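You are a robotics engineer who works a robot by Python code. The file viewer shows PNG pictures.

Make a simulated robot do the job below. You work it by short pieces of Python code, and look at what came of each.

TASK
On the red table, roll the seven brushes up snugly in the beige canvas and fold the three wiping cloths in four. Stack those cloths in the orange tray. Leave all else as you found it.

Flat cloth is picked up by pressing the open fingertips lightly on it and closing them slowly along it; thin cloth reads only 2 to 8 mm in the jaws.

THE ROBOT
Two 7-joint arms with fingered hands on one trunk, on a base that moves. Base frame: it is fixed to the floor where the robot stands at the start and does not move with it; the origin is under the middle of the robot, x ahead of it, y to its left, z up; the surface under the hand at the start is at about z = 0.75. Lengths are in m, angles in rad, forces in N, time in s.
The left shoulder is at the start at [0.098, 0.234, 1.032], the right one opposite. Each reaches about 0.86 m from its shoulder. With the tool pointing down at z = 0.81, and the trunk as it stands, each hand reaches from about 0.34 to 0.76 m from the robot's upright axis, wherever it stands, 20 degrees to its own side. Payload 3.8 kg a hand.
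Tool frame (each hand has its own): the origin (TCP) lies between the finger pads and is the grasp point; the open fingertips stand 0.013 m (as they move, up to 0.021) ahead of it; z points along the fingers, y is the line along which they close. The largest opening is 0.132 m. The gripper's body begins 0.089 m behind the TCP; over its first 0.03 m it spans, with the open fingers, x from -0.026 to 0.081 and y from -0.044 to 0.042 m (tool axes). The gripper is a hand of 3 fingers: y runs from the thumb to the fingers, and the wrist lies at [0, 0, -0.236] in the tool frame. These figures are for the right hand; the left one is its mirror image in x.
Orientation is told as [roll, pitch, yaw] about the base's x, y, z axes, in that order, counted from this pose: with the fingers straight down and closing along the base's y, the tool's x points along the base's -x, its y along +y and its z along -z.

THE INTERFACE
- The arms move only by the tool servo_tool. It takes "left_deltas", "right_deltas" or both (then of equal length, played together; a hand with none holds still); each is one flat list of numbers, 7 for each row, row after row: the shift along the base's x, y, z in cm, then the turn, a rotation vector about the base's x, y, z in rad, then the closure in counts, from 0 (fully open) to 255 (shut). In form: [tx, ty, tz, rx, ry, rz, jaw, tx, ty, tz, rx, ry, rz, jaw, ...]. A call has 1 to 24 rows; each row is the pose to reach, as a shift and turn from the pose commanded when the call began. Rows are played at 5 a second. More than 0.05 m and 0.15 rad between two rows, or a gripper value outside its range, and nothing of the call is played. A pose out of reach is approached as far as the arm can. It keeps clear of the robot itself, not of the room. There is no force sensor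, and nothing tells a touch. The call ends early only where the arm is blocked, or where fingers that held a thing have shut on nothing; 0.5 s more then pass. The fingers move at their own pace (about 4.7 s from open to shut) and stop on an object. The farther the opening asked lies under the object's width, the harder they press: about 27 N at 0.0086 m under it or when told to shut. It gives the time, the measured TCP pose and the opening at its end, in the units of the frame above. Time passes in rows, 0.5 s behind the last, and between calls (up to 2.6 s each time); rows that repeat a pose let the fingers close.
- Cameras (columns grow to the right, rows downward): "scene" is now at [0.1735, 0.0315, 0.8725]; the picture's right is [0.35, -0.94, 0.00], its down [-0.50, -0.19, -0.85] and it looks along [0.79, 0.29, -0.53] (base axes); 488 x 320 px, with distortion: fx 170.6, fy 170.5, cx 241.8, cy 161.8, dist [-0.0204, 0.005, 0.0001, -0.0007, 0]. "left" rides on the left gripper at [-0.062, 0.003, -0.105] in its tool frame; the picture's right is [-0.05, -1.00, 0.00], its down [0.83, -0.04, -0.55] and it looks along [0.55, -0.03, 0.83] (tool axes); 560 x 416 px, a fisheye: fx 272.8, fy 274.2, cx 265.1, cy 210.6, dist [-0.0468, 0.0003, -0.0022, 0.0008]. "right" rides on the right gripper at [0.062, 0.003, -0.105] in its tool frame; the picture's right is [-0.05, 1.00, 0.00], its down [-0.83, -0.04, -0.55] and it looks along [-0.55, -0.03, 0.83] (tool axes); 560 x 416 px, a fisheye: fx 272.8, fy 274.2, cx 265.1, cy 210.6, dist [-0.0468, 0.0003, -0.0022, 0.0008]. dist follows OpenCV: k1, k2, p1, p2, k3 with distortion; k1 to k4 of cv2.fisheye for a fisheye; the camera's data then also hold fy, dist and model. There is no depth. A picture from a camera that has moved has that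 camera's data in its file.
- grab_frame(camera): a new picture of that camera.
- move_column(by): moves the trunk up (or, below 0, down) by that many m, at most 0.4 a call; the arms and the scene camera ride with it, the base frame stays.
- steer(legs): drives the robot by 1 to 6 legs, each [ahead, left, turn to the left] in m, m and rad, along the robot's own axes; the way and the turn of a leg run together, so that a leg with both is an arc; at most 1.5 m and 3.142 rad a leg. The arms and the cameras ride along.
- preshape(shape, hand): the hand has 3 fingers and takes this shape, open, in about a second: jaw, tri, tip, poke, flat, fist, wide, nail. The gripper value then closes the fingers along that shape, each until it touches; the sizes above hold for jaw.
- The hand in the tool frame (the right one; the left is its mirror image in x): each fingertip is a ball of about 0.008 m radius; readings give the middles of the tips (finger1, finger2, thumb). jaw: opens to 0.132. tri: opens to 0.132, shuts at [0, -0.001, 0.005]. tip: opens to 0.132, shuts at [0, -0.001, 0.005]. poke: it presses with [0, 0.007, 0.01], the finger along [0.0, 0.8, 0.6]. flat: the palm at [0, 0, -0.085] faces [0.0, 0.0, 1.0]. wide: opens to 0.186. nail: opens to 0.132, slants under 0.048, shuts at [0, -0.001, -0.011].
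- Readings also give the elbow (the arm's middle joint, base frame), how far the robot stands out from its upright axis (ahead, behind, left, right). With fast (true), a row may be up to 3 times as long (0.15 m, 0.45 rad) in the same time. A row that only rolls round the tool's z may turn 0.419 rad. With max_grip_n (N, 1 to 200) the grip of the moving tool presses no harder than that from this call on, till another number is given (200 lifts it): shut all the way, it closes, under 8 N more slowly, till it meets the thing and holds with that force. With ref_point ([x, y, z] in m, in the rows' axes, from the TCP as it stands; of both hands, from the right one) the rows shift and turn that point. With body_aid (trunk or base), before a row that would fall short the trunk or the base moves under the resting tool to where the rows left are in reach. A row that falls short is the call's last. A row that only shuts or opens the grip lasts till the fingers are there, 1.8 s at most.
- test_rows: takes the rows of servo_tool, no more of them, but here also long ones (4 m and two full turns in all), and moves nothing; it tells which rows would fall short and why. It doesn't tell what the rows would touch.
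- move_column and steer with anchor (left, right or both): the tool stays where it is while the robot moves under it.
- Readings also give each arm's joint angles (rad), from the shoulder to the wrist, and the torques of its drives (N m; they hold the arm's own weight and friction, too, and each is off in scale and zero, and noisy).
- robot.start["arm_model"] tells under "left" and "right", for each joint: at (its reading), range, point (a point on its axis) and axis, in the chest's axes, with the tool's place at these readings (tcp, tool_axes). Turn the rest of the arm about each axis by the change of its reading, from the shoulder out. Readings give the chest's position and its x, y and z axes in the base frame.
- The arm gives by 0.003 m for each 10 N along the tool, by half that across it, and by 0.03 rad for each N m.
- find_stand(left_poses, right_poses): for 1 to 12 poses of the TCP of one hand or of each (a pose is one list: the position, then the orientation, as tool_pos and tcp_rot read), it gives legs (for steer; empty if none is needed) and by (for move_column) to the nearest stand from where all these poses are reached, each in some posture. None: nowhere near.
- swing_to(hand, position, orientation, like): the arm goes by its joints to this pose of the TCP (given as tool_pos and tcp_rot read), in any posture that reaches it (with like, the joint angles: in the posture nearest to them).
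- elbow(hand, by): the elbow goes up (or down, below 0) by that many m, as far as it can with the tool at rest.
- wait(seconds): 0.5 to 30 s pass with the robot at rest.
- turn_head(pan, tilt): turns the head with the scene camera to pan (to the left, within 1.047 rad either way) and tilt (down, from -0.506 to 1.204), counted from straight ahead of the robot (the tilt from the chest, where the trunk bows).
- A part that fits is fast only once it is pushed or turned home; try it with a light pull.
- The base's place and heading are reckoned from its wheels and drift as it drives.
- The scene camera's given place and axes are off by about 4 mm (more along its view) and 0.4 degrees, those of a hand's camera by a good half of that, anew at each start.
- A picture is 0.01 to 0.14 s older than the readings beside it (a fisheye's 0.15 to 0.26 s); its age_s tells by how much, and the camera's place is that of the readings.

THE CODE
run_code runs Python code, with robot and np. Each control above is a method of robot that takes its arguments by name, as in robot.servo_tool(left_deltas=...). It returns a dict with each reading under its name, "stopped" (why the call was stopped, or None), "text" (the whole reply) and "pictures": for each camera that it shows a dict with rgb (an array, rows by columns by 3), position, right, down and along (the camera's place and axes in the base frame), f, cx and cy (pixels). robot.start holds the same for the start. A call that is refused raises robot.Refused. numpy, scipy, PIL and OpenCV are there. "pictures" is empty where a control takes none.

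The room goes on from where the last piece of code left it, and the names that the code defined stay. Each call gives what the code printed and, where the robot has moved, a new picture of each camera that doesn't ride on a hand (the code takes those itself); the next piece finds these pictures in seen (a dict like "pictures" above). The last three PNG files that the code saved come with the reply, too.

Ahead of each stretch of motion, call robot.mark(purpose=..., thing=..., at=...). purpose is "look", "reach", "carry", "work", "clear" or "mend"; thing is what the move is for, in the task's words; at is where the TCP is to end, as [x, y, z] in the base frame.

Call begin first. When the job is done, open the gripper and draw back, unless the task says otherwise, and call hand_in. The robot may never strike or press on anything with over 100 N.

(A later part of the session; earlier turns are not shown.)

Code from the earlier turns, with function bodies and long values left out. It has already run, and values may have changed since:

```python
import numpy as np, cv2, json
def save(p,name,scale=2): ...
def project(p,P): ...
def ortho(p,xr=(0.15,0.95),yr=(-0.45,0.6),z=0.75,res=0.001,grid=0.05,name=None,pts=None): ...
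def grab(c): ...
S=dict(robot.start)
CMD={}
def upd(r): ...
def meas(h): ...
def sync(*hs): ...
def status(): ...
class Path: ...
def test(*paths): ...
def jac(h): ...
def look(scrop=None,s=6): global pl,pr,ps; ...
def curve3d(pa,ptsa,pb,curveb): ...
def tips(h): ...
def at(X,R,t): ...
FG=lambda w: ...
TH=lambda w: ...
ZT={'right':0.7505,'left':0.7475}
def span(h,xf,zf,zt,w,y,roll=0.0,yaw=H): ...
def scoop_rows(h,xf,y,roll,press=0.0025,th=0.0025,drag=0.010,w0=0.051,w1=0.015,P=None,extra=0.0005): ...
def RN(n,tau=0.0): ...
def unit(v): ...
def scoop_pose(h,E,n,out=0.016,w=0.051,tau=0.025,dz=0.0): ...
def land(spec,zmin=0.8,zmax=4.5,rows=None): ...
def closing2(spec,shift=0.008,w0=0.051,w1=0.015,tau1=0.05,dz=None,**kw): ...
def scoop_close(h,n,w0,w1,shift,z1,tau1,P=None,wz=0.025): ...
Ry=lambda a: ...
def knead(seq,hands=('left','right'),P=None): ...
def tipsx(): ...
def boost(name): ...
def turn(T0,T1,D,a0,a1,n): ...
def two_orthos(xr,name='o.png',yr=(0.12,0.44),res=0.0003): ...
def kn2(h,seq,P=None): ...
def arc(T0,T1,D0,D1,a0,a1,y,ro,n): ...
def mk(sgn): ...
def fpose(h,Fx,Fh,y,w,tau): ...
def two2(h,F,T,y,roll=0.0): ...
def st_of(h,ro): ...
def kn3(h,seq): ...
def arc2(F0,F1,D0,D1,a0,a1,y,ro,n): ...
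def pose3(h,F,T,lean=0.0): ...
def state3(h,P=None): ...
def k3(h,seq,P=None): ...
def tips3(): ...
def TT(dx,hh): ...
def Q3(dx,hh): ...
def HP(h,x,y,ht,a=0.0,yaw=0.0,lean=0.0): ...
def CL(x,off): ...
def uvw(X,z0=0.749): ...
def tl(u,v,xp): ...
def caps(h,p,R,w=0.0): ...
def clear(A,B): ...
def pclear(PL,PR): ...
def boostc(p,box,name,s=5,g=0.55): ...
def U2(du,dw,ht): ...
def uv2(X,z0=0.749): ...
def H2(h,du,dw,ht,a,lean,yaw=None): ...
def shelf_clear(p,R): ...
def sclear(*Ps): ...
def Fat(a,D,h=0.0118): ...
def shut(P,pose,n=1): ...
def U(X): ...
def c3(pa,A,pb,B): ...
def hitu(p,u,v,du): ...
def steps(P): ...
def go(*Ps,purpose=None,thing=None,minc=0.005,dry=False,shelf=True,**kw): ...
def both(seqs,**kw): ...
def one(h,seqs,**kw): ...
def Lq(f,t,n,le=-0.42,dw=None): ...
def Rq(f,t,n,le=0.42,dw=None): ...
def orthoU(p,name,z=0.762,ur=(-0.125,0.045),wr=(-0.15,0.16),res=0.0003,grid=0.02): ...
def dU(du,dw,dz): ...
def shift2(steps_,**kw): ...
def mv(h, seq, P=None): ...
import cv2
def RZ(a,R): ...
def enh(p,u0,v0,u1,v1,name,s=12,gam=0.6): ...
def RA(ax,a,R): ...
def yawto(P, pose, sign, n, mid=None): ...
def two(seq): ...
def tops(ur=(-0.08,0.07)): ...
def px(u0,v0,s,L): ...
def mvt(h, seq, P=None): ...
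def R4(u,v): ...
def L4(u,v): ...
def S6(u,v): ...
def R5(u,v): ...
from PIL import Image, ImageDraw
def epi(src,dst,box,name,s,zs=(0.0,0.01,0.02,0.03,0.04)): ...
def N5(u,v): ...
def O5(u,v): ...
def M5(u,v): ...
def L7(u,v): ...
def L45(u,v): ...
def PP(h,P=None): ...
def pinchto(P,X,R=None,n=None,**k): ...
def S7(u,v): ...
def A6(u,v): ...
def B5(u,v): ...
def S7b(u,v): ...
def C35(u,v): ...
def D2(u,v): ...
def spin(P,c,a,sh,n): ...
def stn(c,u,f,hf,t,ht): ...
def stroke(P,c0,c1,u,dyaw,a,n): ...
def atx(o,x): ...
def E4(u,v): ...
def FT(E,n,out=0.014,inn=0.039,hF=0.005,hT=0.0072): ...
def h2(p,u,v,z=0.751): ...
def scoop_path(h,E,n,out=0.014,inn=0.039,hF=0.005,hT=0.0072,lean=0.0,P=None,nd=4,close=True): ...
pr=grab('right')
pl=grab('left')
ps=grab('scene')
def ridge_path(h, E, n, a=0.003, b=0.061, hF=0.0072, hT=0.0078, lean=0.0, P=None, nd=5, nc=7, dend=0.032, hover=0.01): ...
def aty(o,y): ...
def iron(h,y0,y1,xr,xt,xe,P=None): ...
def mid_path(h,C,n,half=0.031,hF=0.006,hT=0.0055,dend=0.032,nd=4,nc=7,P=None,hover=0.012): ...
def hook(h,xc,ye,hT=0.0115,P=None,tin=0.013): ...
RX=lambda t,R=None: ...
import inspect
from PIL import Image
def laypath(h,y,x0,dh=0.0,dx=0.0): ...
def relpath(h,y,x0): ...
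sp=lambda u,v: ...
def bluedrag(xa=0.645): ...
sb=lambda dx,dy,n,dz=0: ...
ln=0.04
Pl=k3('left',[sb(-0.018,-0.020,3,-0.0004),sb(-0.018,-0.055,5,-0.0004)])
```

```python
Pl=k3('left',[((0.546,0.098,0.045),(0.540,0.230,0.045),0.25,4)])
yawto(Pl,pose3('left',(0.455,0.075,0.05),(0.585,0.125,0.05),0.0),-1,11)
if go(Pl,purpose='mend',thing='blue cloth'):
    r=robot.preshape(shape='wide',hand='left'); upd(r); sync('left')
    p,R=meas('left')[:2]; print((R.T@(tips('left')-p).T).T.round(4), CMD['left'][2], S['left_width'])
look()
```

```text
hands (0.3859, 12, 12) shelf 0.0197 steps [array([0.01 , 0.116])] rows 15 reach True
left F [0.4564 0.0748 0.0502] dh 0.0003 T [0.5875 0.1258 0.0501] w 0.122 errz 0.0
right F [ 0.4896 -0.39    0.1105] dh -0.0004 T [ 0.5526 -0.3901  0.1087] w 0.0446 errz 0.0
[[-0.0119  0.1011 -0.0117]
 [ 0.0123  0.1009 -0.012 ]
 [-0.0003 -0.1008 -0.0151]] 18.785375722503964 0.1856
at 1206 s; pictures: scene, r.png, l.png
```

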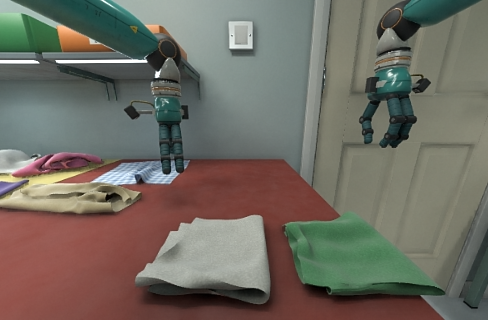

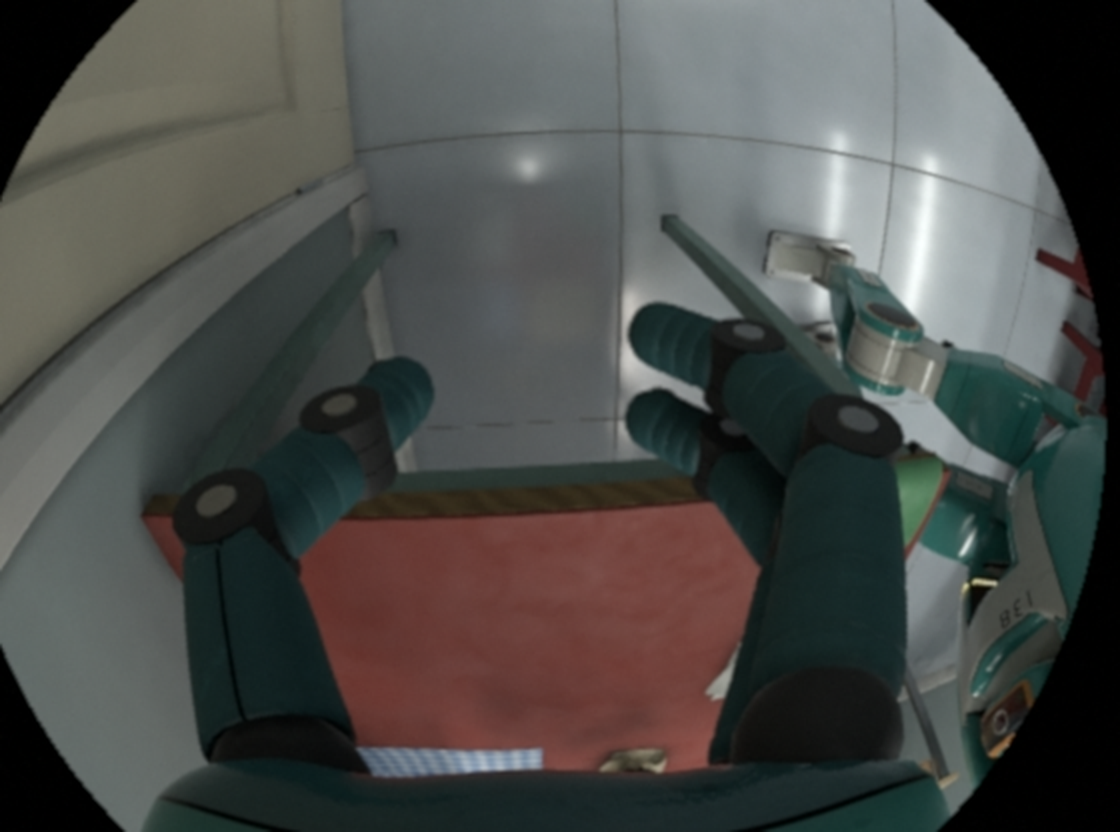

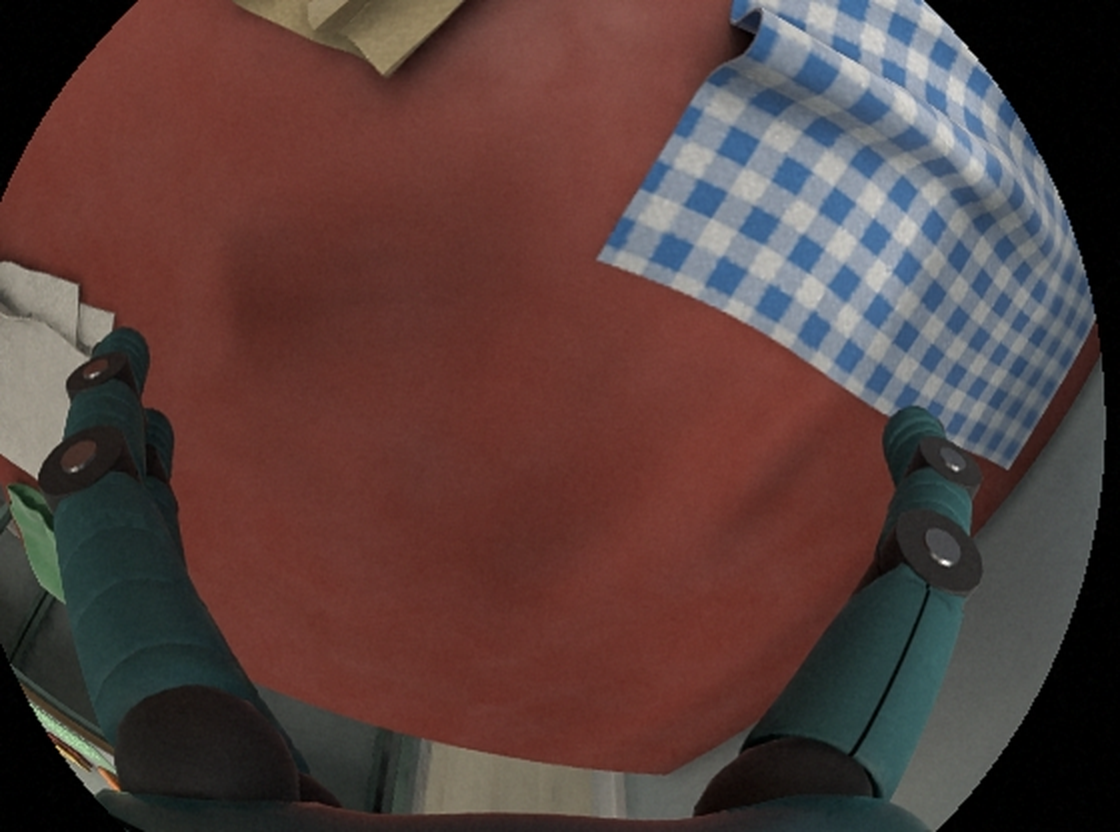

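```python
for n,uv in dict(NR=(597,260),FR=(1008,468),mid=(820,372),rollend=(386,76)).items(): print(n,h2(pl,*uv,z=0.749).round(4))
CMD['left'][2]=0.0
TW=np.array([-0.0003,-0.1008,-0.0151]); FW=np.array([0,0.101,-0.0118])
def posew(T,ang,dF=0.004):
    # ang: heading (from +x) of the line from the thumb to the fingers
    e=np.array([np.cos(ang),np.sin(ang),0]); t=(dF+0.0033)/0.202
    y=e*np.cos(t)+np.array([0,0,np.sin(t)]); z=e*np.sin(t)-np.array([0,0,np.cos(t)])
    R=np.stack([np.cross(y,z),y,z],1)
    return np.array(T,float)+[0,0,ZT['left']]-R@TW,R,0.0
an=np.pi+0.47
Pl=Path('left'); Pl.to(*posew((0.640,0.146,0.028),an),n=5); Pl.to(*posew((0.652,0.147,0.015),an),n=2); Pl.to(*posew((0.652,0.147,0.0060),an),n=3)
go(Pl,dry=True)
Q=Path('left'); Q.to(*posew((0.652,0.147,0.0060),an),n=3); Q.to(*posew((0.648,-0.0,0.0060),an),n=4); Q.to(*posew((0.645,-0.15,0.0060),an),n=4); r=test(Q)
```

```text
NR [0.5313 0.1214 0.749 ]
FR [0.7882 0.1417 0.749 ]
mid [0.6239 0.1238 0.749 ]
rollend [0.4519 0.1499 0.749 ]
hands (0.3877, 12, 12) shelf 0.0086 steps [array([0.01 , 0.021])] rows 10 reach True
NOT RUN
left hand would fall short: row 11 (row 11: the arm is stretched; short by 0.027 m and 0.0 rad; the last pose is in reach with the trunk moved by -0.1 m; with body_aid the robot looks for a place from which the rows are in reach)
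left fingertips at the last pose, as now bent (base frame): [[0.46, -0.23, 0.758], [0.47, -0.252, 0.758], [0.645, -0.15, 0.754]]
at 1206 s; pictures: scene
```

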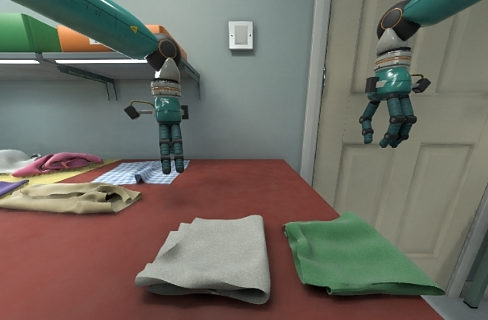

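```python
an=np.pi+0.47
Pl=Path('left'); Pl.to(*posew((0.612,0.140,0.016),an),n=5); Pl.to(*posew((0.654,0.146,0.013),an),n=4); Pl.to(*posew((0.654,0.146,0.0060),an),n=3)
if go(Pl,purpose='reach',thing='blue cloth'):
    Pl=Path('left'); Pl.to(*posew((0.654,0.096,0.0060),an-0.08),n=7)
    go(Pl,purpose='carry',thing='blue cloth')
look()
```

```text
hands (0.3868, 12, 12) shelf 0.0198 steps [array([0.011, 0.021])] rows 12 reach True
left F [0.4736 0.054  0.0104] dh -0.0003 T [0.6559 0.1464 0.007 ] w 0.1859 errz 0.3
right F [ 0.4895 -0.39    0.1106] dh -0.0004 T [ 0.5525 -0.3901  0.1088] w 0.0446 errz 0.1
hands (0.3608, 10, 12) shelf 0.0281 steps [array([0.006, 0.011])] rows 7 reach True
left F [0.4664 0.0184 0.0104] dh -0.0002 T [0.6553 0.0965 0.0067] w 0.1859 errz 0.1
right F [ 0.4896 -0.39    0.1105] dh -0.0004 T [ 0.5526 -0.3901  0.1087] w 0.0446 errz 0.0
at 1210 s; pictures: scene, r.png, l.png
```

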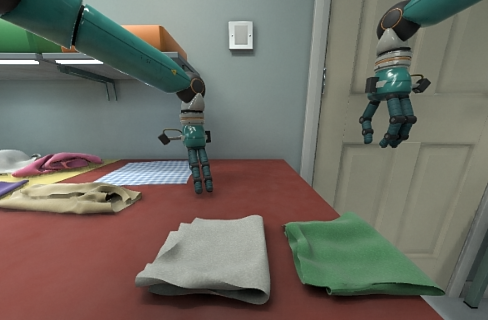

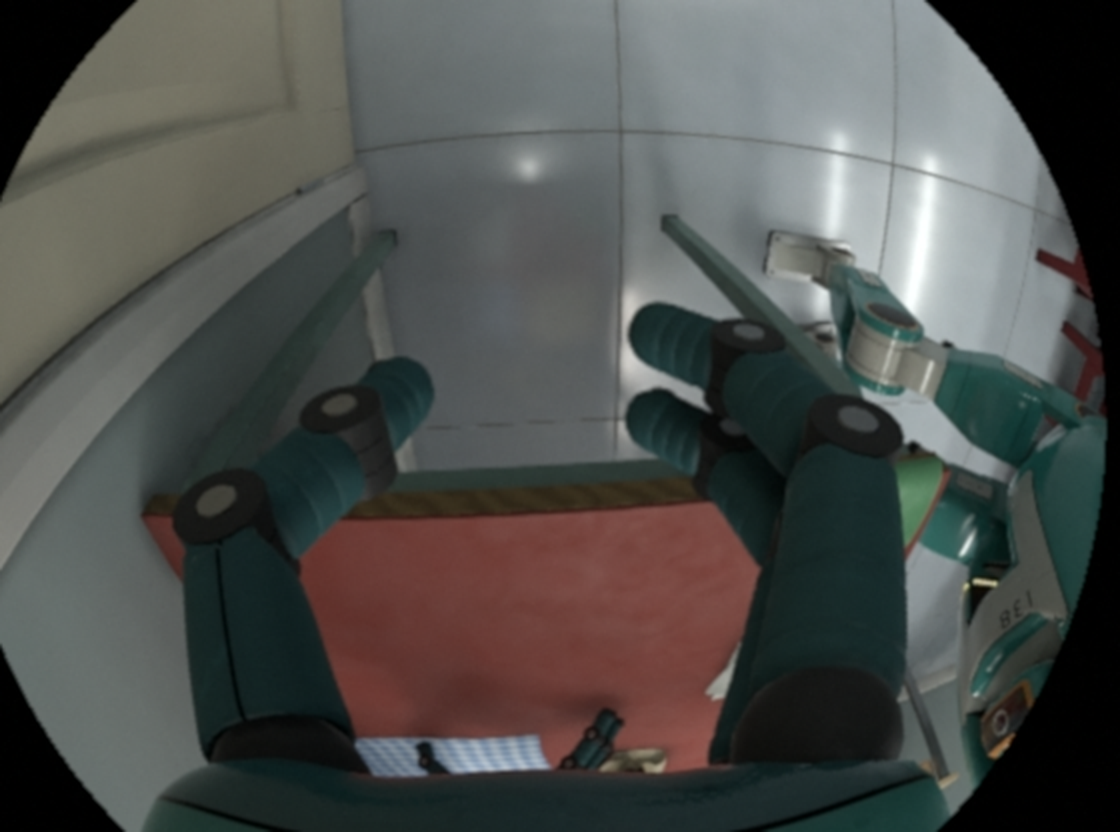

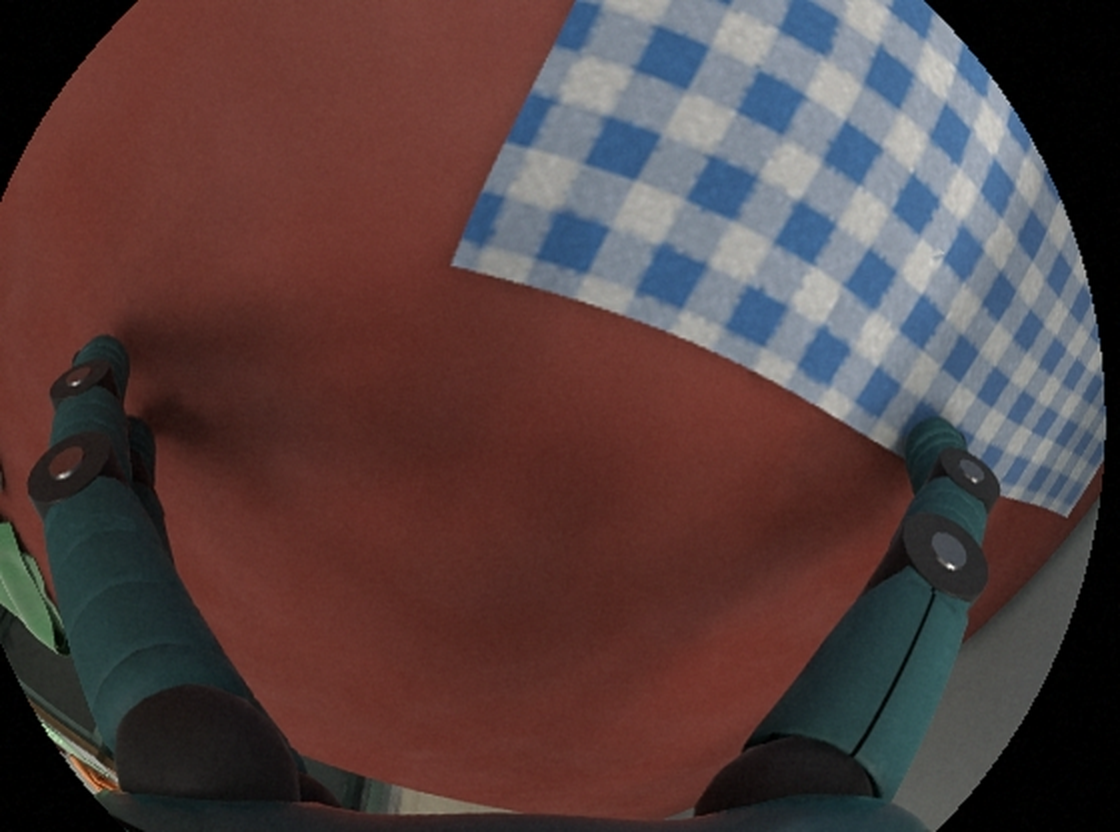

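```python
for n,uv in dict(NR=(450,265),FR=(1069,517),near=(575,3)).items(): print(n,h2(pl,*uv,z=0.749).round(4))
Pl=Path('left'); Pl.to(*posew((0.654,-0.01,0.0057),np.pi+0.2),n=11)
go(Pl,purpose='carry',thing='blue cloth')
look()
for n,uv in dict().items(): print(n,h2(pl,*uv,z=0.749).round(4))
ortho(ps,xr=(0.35,0.85),yr=(-0.3,0.45),z=0.747,res=0.0007,name='r.png')
```

```text
NR [0.533  0.0802 0.749 ]
FR [0.797  0.1166 0.749 ]
near [0.532  0.1352 0.749 ]
hands (0.2718, 10, 12) shelf 0.034 steps [array([0.008, 0.017])] rows 11 reach True
left F [ 0.4554 -0.0504  0.0104] dh -0.0001 T [ 0.6549 -0.0093  0.0081] w 0.1852 errz 0.5
right F [ 0.4895 -0.39    0.1106] dh -0.0004 T [ 0.5525 -0.3901  0.1088] w 0.0446 errz 0.1
at 1213 s; pictures: scene, l.png, r.png
```

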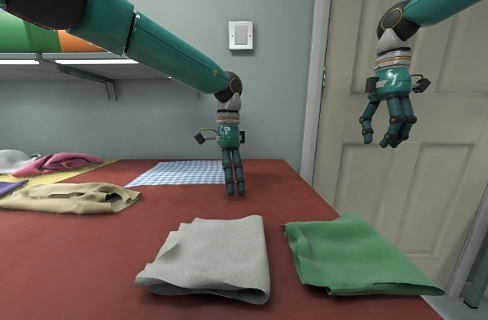

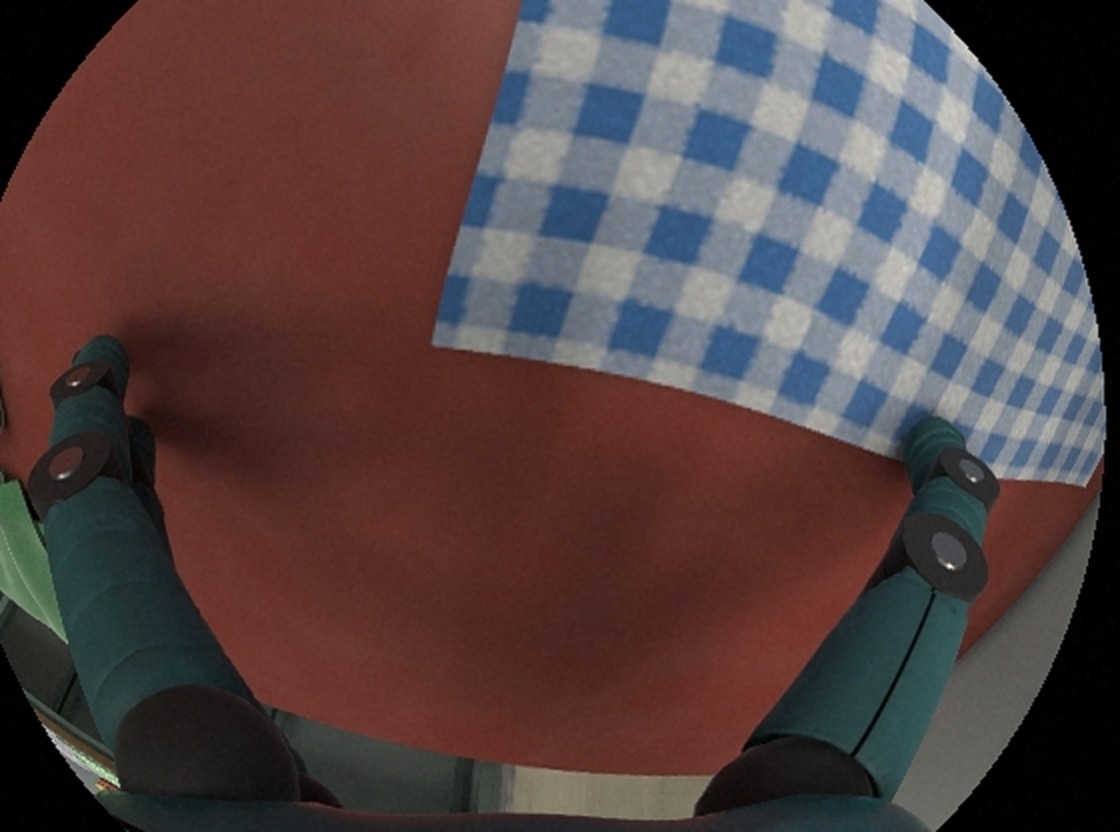

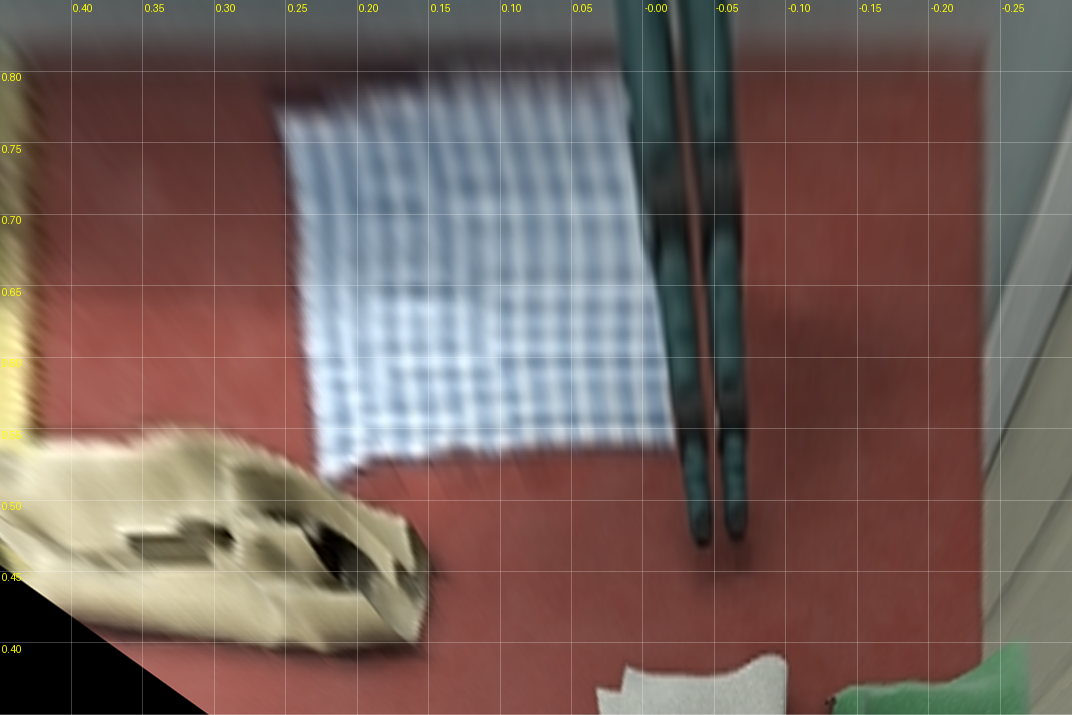

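```python
Pl=Path('left')
Pl.to(*posew((0.632,-0.07,0.0057),np.pi+0.15),n=6)
Pl.to(*posew((0.597,-0.14,0.0057),np.pi+0.18,0.010),n=8)
go(Pl,purpose='carry',thing='blue cloth')
look()
ortho(ps,xr=(0.35,0.85),yr=(-0.3,0.45),z=0.747,res=0.0007,name='r.png')
```

```text
hands (0.1427, 10, 12) shelf 0.0969 steps [array([0.01 , 0.008])] rows 14 reach True
left F [ 0.3981 -0.177   0.0167] dh -0.0002 T [ 0.5991 -0.1398  0.0076] w 0.1858 errz 0.8
right F [ 0.4895 -0.3898  0.1106] dh -0.0004 T [ 0.5525 -0.3899  0.1088] w 0.0446 errz 0.1
at 1216 s; pictures: scene, l.png, r.png
```

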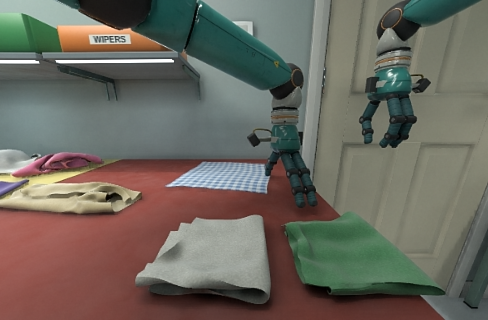

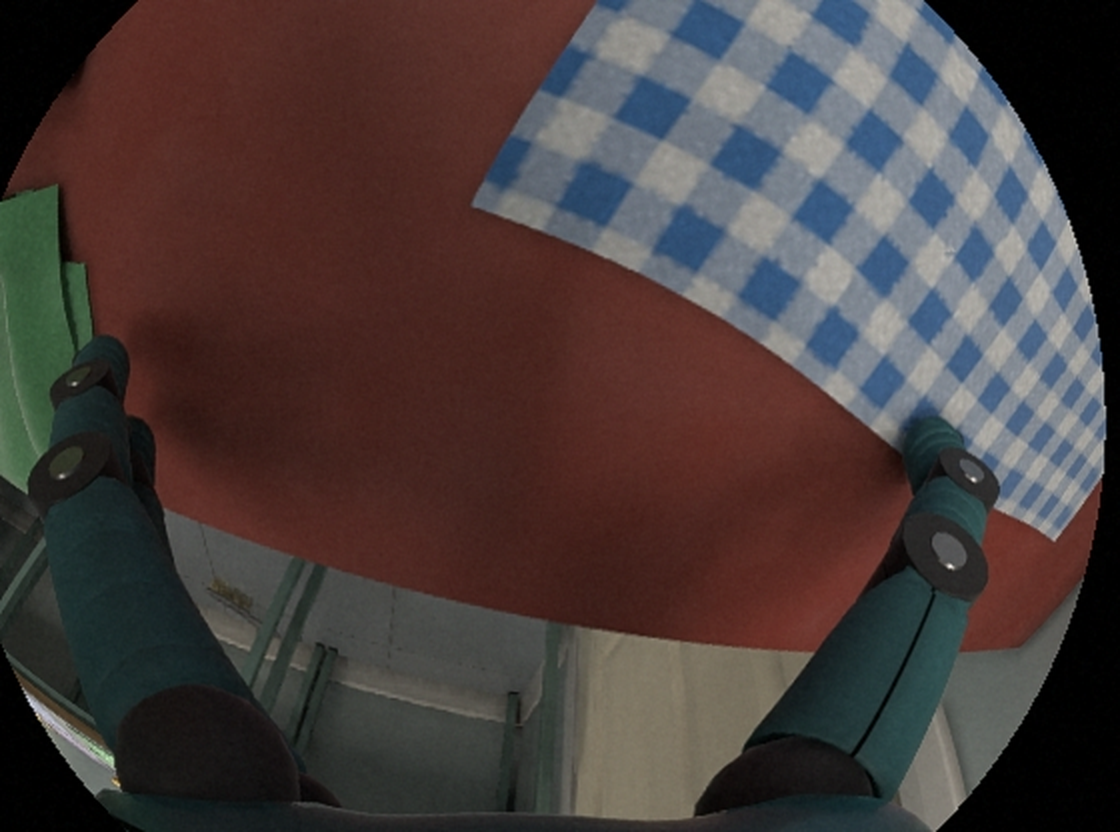

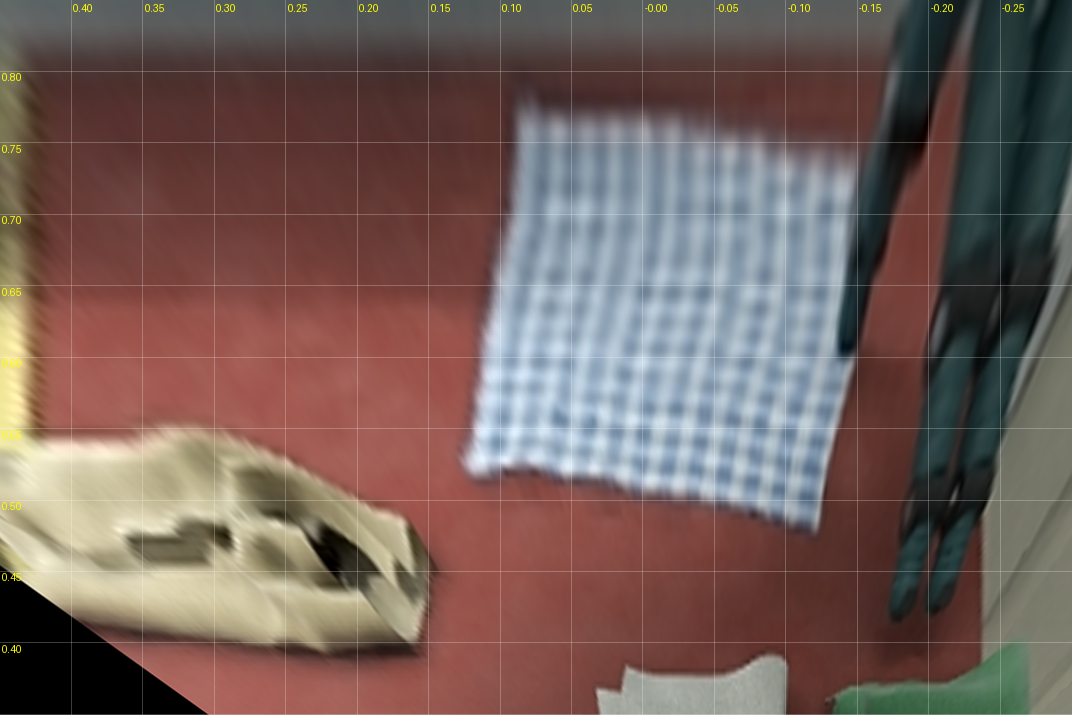

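```python
Pl=Path('left')
Pl.to(*posew((0.578,-0.18,0.0057),np.pi+0.26,0.026),n=5)
Pl.to(*posew((0.566,-0.208,0.0057),np.pi+0.33,0.034),n=4)
go(Pl,purpose='carry',thing='blue cloth')
Pl=Path('left')
Pl.to(*posew((0.566,-0.208,0.03),np.pi+0.33,0.03),n=3)
Pl.to(*posew((0.63,-0.12,0.075),np.pi+0.05,0.01),n=6)
Pl.to(*posew((0.68,-0.055,0.09),np.pi-0.2,0.0),n=5)
if go(Pl,purpose='reach',thing='blue cloth midline'):
    r=robot.preshape(shape='jaw',hand='left'); upd(r); sync('left'); CMD['left'][2]=0.0; tips3()
look(); status()
```

```text
hands (0.0709, 10, 12) shelf 0.2205 steps [array([0.01 , 0.023])] rows 9 reach True
left F [ 0.378  -0.2733  0.0402] dh -0.0002 T [ 0.5694 -0.2061  0.008 ] w 0.1859 errz 0.9
right F [ 0.4895 -0.3898  0.1106] dh -0.0005 T [ 0.5525 -0.3899  0.1088] w 0.0446 errz 0.1
hands (0.0694, 10, 12) shelf 0.074 steps [array([0.022, 0.051])] rows 14 reach True
left F [ 0.4806 -0.0143  0.0917] dh -0.0002 T [ 0.6801 -0.0549  0.0901] w 0.1858 errz 0.7
right F [ 0.4895 -0.39    0.1108] dh -0.0005 T [ 0.5525 -0.3901  0.109 ] w 0.0446 errz 0.3
left F [ 0.5068 -0.0198  0.074 ] dh 0.0 T [ 0.655  -0.0493  0.072 ] w 0.1316 errz 0.0
right F [ 0.4896 -0.3899  0.1105] dh -0.0004 T [ 0.5526 -0.39    0.1087] w 0.0446 errz 0.0
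left pos [ 0.5805 -0.0346  0.8245] err [0. 0. 0.] z [-0.02  0.01 -1.  ] y [-0.98  0.2   0.02] w 0.1316 q [ 2.27  0.55 -1.74  0.91 -1.16  1.42  0.59] elb [0.358, 0.155, 1.0989]
right pos [ 0.5211 -0.3899  0.8653] err [0.5 0.1 0. ] z [-0.03  0.   -1.  ] y [-1.   -0.    0.03] w 0.0446 q [ 2.48  1.3  -2.08  1.46 -1.1   1.33  0.48] elb [0.258, -0.502, 1.1669]
t 1222.5 base [-0.0584, -0.0661, -0.004] chest [-0.0085, -0.0659, 1.0344] stopped None
at 1222 s; pictures: scene, r.png, l.png
```

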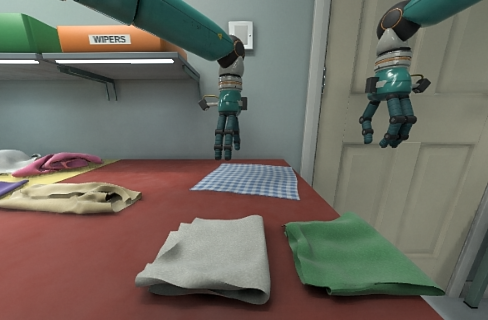

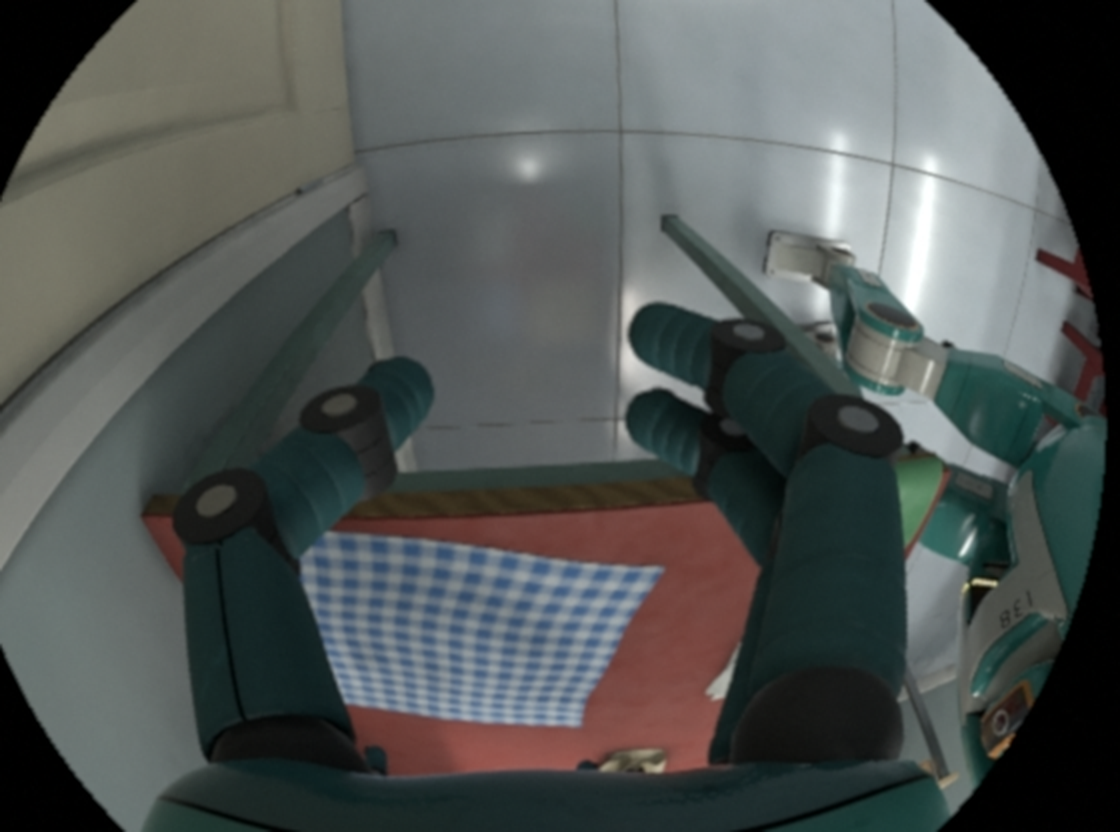

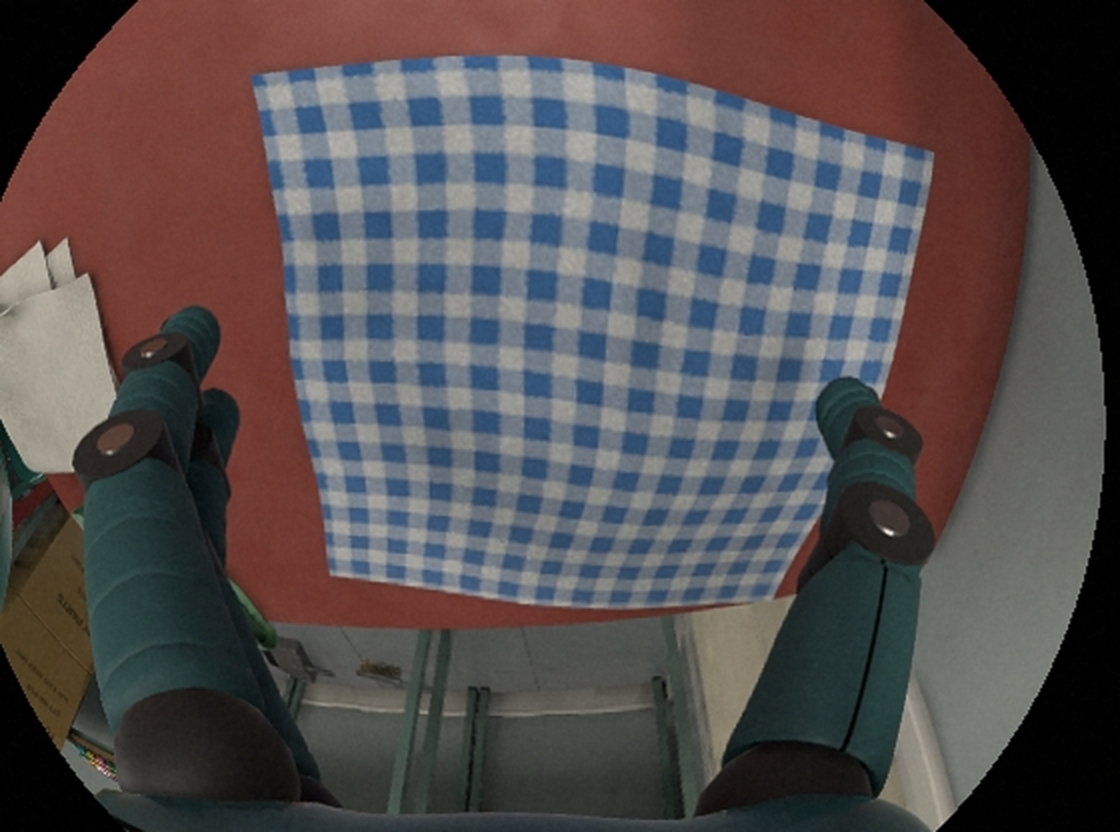

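```python
B={n:h2(pl,*uv,z=0.749) for n,uv in dict(NL=(251,75),FL=(934,153),FR=(773,598),NR=(330,574),mL=(620,66),mR=(560,605),nL=(273,185),fL=(915,250),nR=(324,520),fR=(800,555)).items()}
for n in B: print(n,B[n].round(4))
for n,uv in dict(NR=(664,568),NL=(581,726)).items(): print('R',n,h2(pr,*uv).round(4))
nb=unit((B['FL']+B['FR']-B['NL']-B['NR'])[:2]); print(nb,np.arctan2(nb[1],nb[0]))
ortho(pl,xr=(0.42,0.78),yr=(-0.28,0.1),z=0.749,res=0.0004,grid=0.02,name='a.png')
CR0=np.array([0.578,-0.190])
Pr=k3('right',[((*(CR0-nb*0.031),0.075),(*(CR0+nb*0.031),0.075),0,10)])
CL0=np.array([0.607,-0.025])
Pl=k3('left',[((*(CL0-nb*0.034),0.06),(*(CL0+nb*0.034),0.06),0,14)])
go(Pr,Pl,purpose='reach',thing='blue cloth midline'); status()
pl0=pl; pr=grab('right'); save(pr,'r.png')
```

```text
NL [0.4946 0.0649 0.749 ]
FL [0.7454 0.0116 0.749 ]
FR [ 0.6927 -0.2329  0.749 ]
NR [ 0.4461 -0.176   0.749 ]
mL [0.6179 0.0375 0.749 ]
mR [ 0.5684 -0.2112  0.749 ]
nL [0.4939 0.0206 0.749 ]
fL [ 0.7364 -0.0304  0.749 ]
nR [ 0.4602 -0.1355  0.749 ]
fR [ 0.7025 -0.1971  0.749 ]
R NR [ 0.4435 -0.1895  0.751 ]
R NL [0.4914 0.0477 0.751 ]
[ 0.97632542 -0.21630692] -0.21803024040405583
hands (0.0534, 12, 12) shelf 0.064 steps [array([0.021, 0.022]), array([0.002, 0.003])] rows 14 reach True
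left F [ 0.5727 -0.0175  0.0599] dh 0.0005 T [ 0.6403 -0.033   0.06  ] w 0.0524 errz -0.3
right F [ 0.547  -0.1829  0.0753] dh -0.0004 T [ 0.6084 -0.1968  0.0735] w 0.0446 errz -0.2
left pos [ 0.607  -0.0251  0.812 ] err [ 0.4 -0.2 -0.3] z [-0.02  0.   -1.  ] y [-0.97  0.22  0.02] w 0.0524 q [ 2.22  0.46 -1.73  0.69 -1.16  1.45  0.43] elb [0.359, 0.1329, 1.077]
right pos [ 0.5777 -0.1898  0.8301] err [ 0.1  0.1 -0.2] z [-0.03  0.   -1.  ] y [-0.98  0.22  0.03] w 0.0446 q [ 2.39  0.76 -2.03  1.12 -0.95  1.27  0.88] elb [0.3421, -0.3489, 1.1431]
t 1225.8 base [-0.0584, -0.0661, -0.004] chest [-0.0085, -0.0659, 1.0339] stopped None
at 1226 s; pictures: scene, a.png, r.png
```

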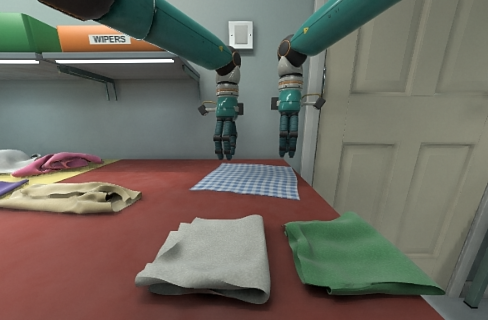

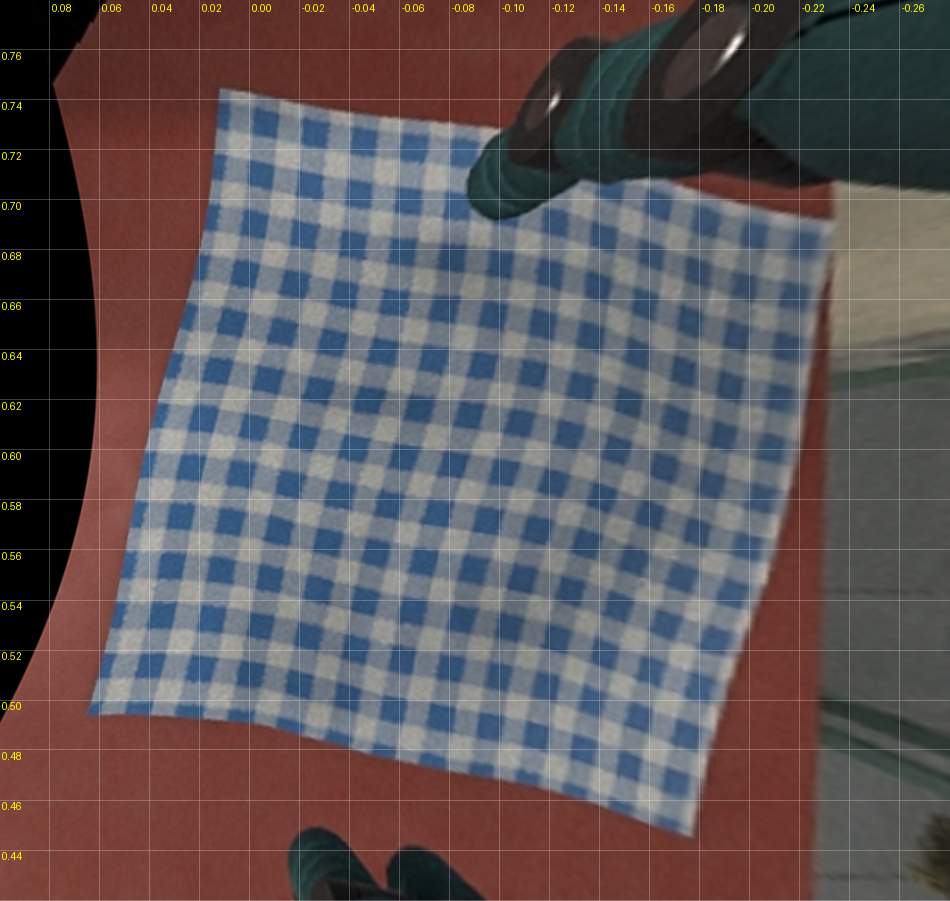

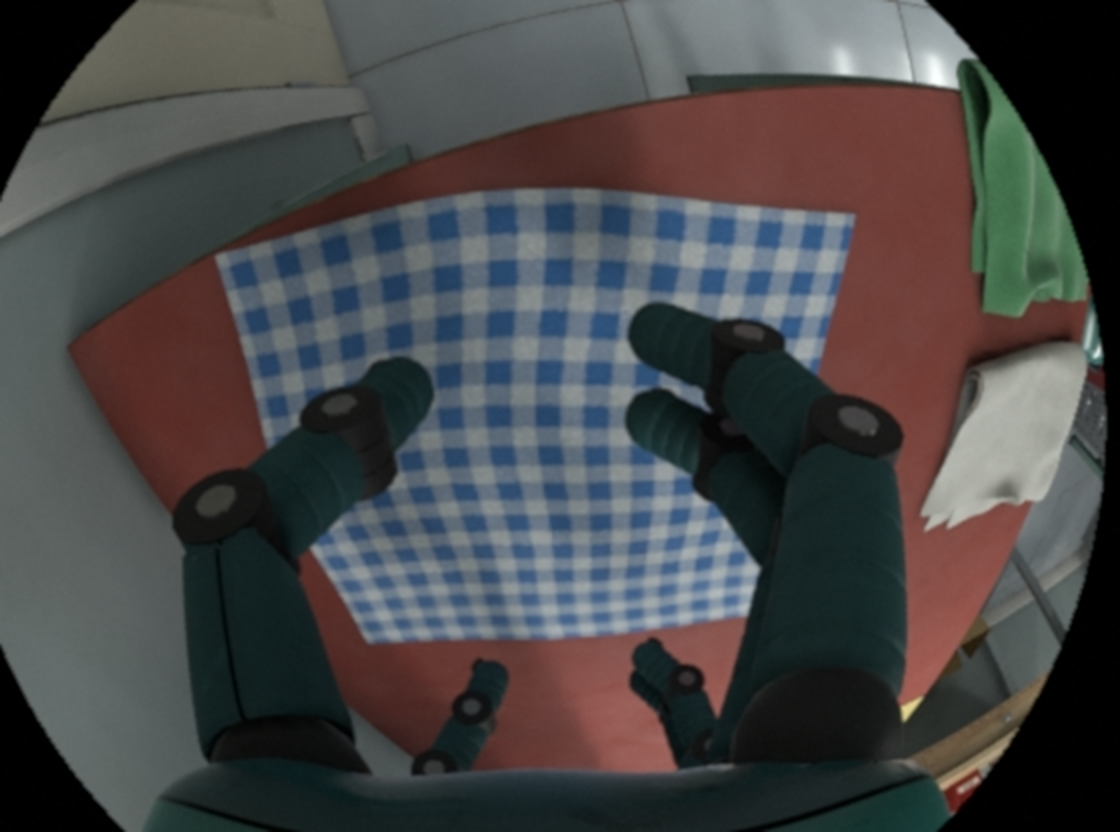

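```python
pl=grab('left')
A={n:h2(pr,*uv) for n,uv in dict(FR=(215,256),NR=(855,213),mR=(540,188),far=(245,365),near=(828,335)).items()}
for n in A: print(n,A[n].round(4))
def strip(p,O,n,z,name,L=0.14,W=(-0.02,0.09),sg=1,res=0.0002):
    # rectified strip: columns along n from O, rows inward
    m=np.array([-n[1],n[0]])*sg
    a=np.arange(-L,L,res); b=np.arange(W[0],W[1],res)
    Aa,Bb=np.meshgrid(a,b); X=np.stack([O[0]+Aa*n[0]+Bb*m[0],O[1]+Aa*n[1]+Bb*m[1],np.full_like(Aa,z)],-1)
    uv=proj(p,X.reshape(-1,3)).reshape(*Aa.shape,2).astype(np.float32)
    im=Image.fromarray(cv2.remap(np.asarray(p['rgb']).astype(np.uint8),uv[...,0],uv[...,1],cv2.INTER_CUBIC))
    D=ImageDraw.Draw(im,'RGBA')
    for t in np.arange(-0.12,0.121,0.02):
        c=(t+L)/res; D.line([(c,0),(c,im.height)],fill=(255,255,0,200 if abs(t)<1e-6 else 60)); D.text((c+2,2),'%.2f'%t,fill=(255,255,0,255))
    for t in np.arange(0,W[1],0.02):
        c=(t-W[0])/res; D.line([(0,c),(im.width,c)],fill=(255,255,0,60)); D.text((2,c+2),'%.2f'%t,fill=(255,255,0,255))
    im.save(name)
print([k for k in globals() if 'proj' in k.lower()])
OR_=(A['FR']+A['NR'])[:2]/2; OL_=(B['FL']+B['NL'])[:2]/2
strip(pr,OR_,nb,0.751,'a.png'); strip(pl0,OL_,nb,0.749,'b.png',sg=-1); print(OR_,OL_)
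```

```text
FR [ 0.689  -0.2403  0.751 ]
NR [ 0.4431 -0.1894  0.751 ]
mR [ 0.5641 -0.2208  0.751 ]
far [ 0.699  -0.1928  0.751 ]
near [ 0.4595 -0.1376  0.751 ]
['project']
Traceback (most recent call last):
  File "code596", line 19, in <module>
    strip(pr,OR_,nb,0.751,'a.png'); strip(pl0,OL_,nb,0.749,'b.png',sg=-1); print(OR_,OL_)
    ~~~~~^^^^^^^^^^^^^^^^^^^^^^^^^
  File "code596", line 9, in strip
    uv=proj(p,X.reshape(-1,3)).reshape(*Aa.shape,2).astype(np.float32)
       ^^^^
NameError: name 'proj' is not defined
at 1226 s; pictures: none, as the robot has not moved
```

```python
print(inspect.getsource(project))
proj=lambda p,X: np.asarray(project(p,X))[:,:2]
strip(pr,OR_,nb,0.751,'a.png'); strip(pl0,OL_,nb,0.749,'b.png',sg=-1); print(OR_,OL_)
```

```text
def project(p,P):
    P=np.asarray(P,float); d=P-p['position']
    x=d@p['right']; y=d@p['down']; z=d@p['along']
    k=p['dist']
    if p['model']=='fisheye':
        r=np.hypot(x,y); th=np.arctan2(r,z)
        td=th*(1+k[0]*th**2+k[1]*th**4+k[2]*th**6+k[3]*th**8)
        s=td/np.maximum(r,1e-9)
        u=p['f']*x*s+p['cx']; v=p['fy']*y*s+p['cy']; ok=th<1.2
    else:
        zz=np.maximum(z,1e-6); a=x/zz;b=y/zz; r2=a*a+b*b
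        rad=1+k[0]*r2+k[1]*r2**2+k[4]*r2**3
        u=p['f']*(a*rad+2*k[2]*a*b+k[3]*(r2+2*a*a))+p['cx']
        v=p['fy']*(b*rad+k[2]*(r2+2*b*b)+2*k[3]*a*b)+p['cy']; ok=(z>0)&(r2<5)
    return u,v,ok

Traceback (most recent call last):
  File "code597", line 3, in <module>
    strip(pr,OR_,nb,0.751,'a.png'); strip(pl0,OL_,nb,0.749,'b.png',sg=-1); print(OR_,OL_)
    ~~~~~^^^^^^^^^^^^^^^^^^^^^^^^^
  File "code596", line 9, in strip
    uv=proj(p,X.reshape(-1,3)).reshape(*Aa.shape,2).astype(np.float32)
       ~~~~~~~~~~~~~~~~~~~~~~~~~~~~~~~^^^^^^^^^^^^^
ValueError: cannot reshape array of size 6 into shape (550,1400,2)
at 1226 s; pictures: none, as the robot has not moved
```

```python
proj=lambda p,X: np.stack(project(p,X)[:2],-1)
strip(pr,OR_,nb,0.751,'a.png'); strip(pl0,OL_,nb,0.749,'b.png',sg=-1); print(OR_,OL_)
```

```text
[ 0.56605 -0.21485] [0.62    0.03825]
at 1226 s; pictures: a.png, b.png
```

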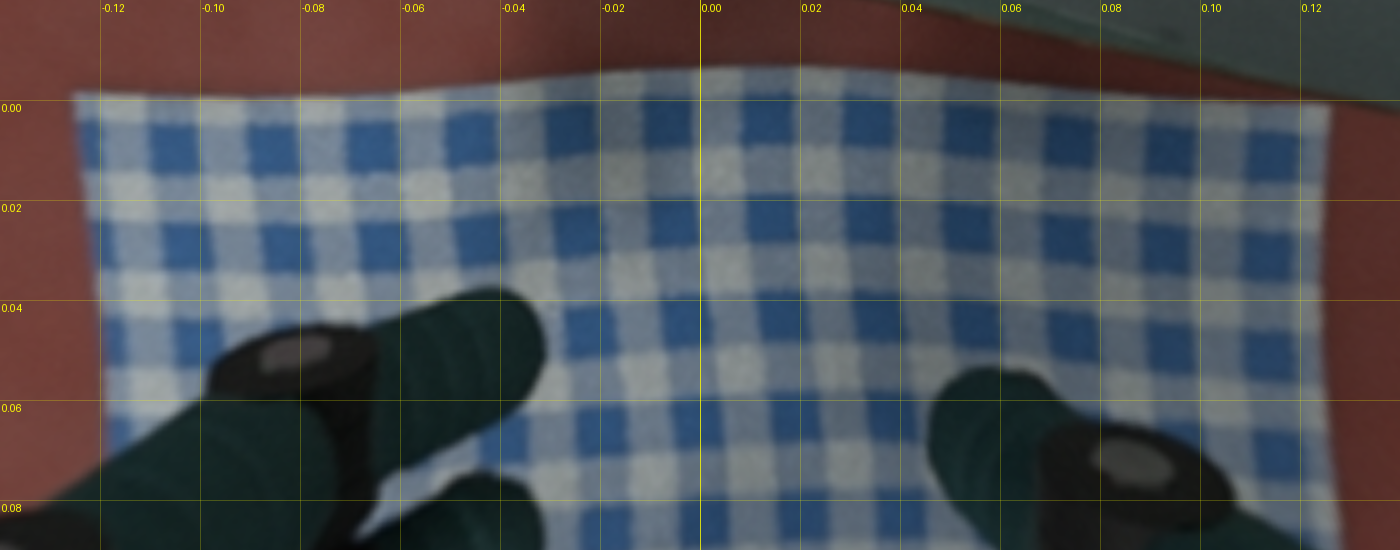

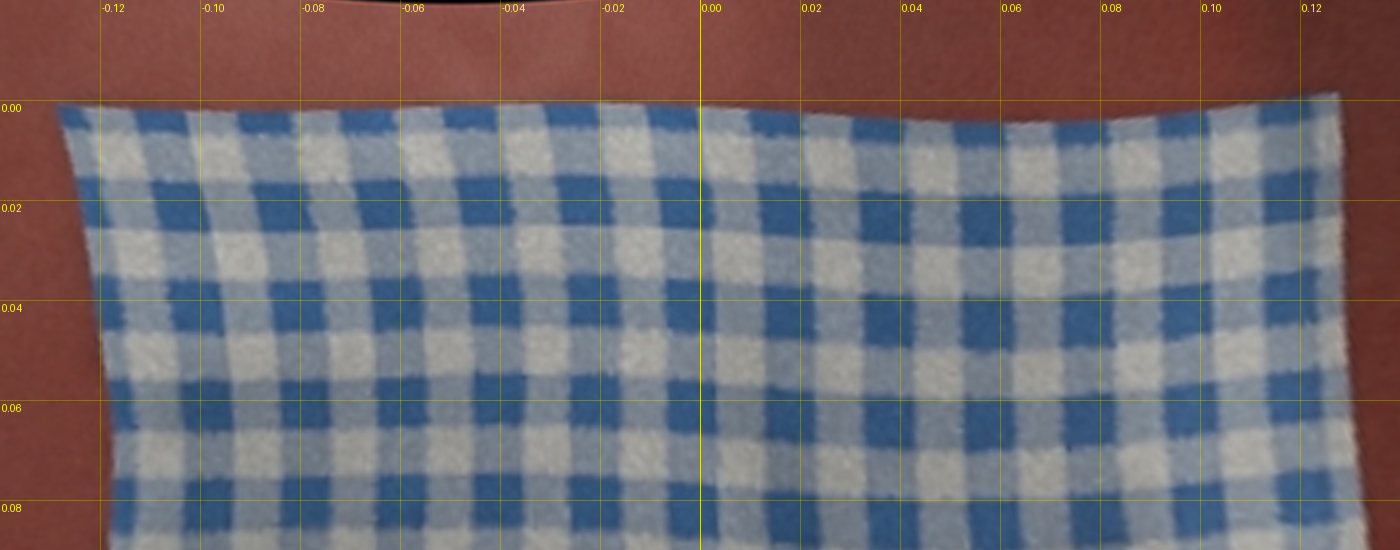

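```python
mb=np.array([-nb[1],nb[0]])
CR=OR_+0.001*nb+0.036*mb; CL=OL_+0.003*nb-0.046*mb; print(CR,CL)
def gp(h,C,hc,nd=6):
    ft=lambda a,b,dz=0:((*(C+nb*a),hc+dz),(*(C+nb*b),hc+dz),0)
    return k3(h,[(*ft(-0.029,0.031,0.012),nd),(*ft(-0.029,0.031),3),(*ft(-0.029,0.009),8)])
Pr=gp('right',CR,0.0072); Pl=gp('left',CL,0.0054)
go(Pr,Pl,purpose='reach',thing='blue cloth midline',max_grip_n=15)
look()
```

```text
[ 0.57481337 -0.17991859] [ 0.61297886 -0.00730989]
hands (0.0586, 12, 12) shelf 0.0558 steps [array([0.009, 0.003]), array([0.008, 0.003])] rows 17 reach True
left F [ 0.5901 -0.0022  0.0078] dh 0.0003 T [ 0.6144 -0.0085  0.0086] w 0.0142 errz 0.9
right F [ 0.5527 -0.1754  0.0088] dh -0.0011 T [ 0.5787 -0.1799  0.0107] w 0.0198 errz -0.4
at 1230 s; pictures: scene, r.png, l.png
```

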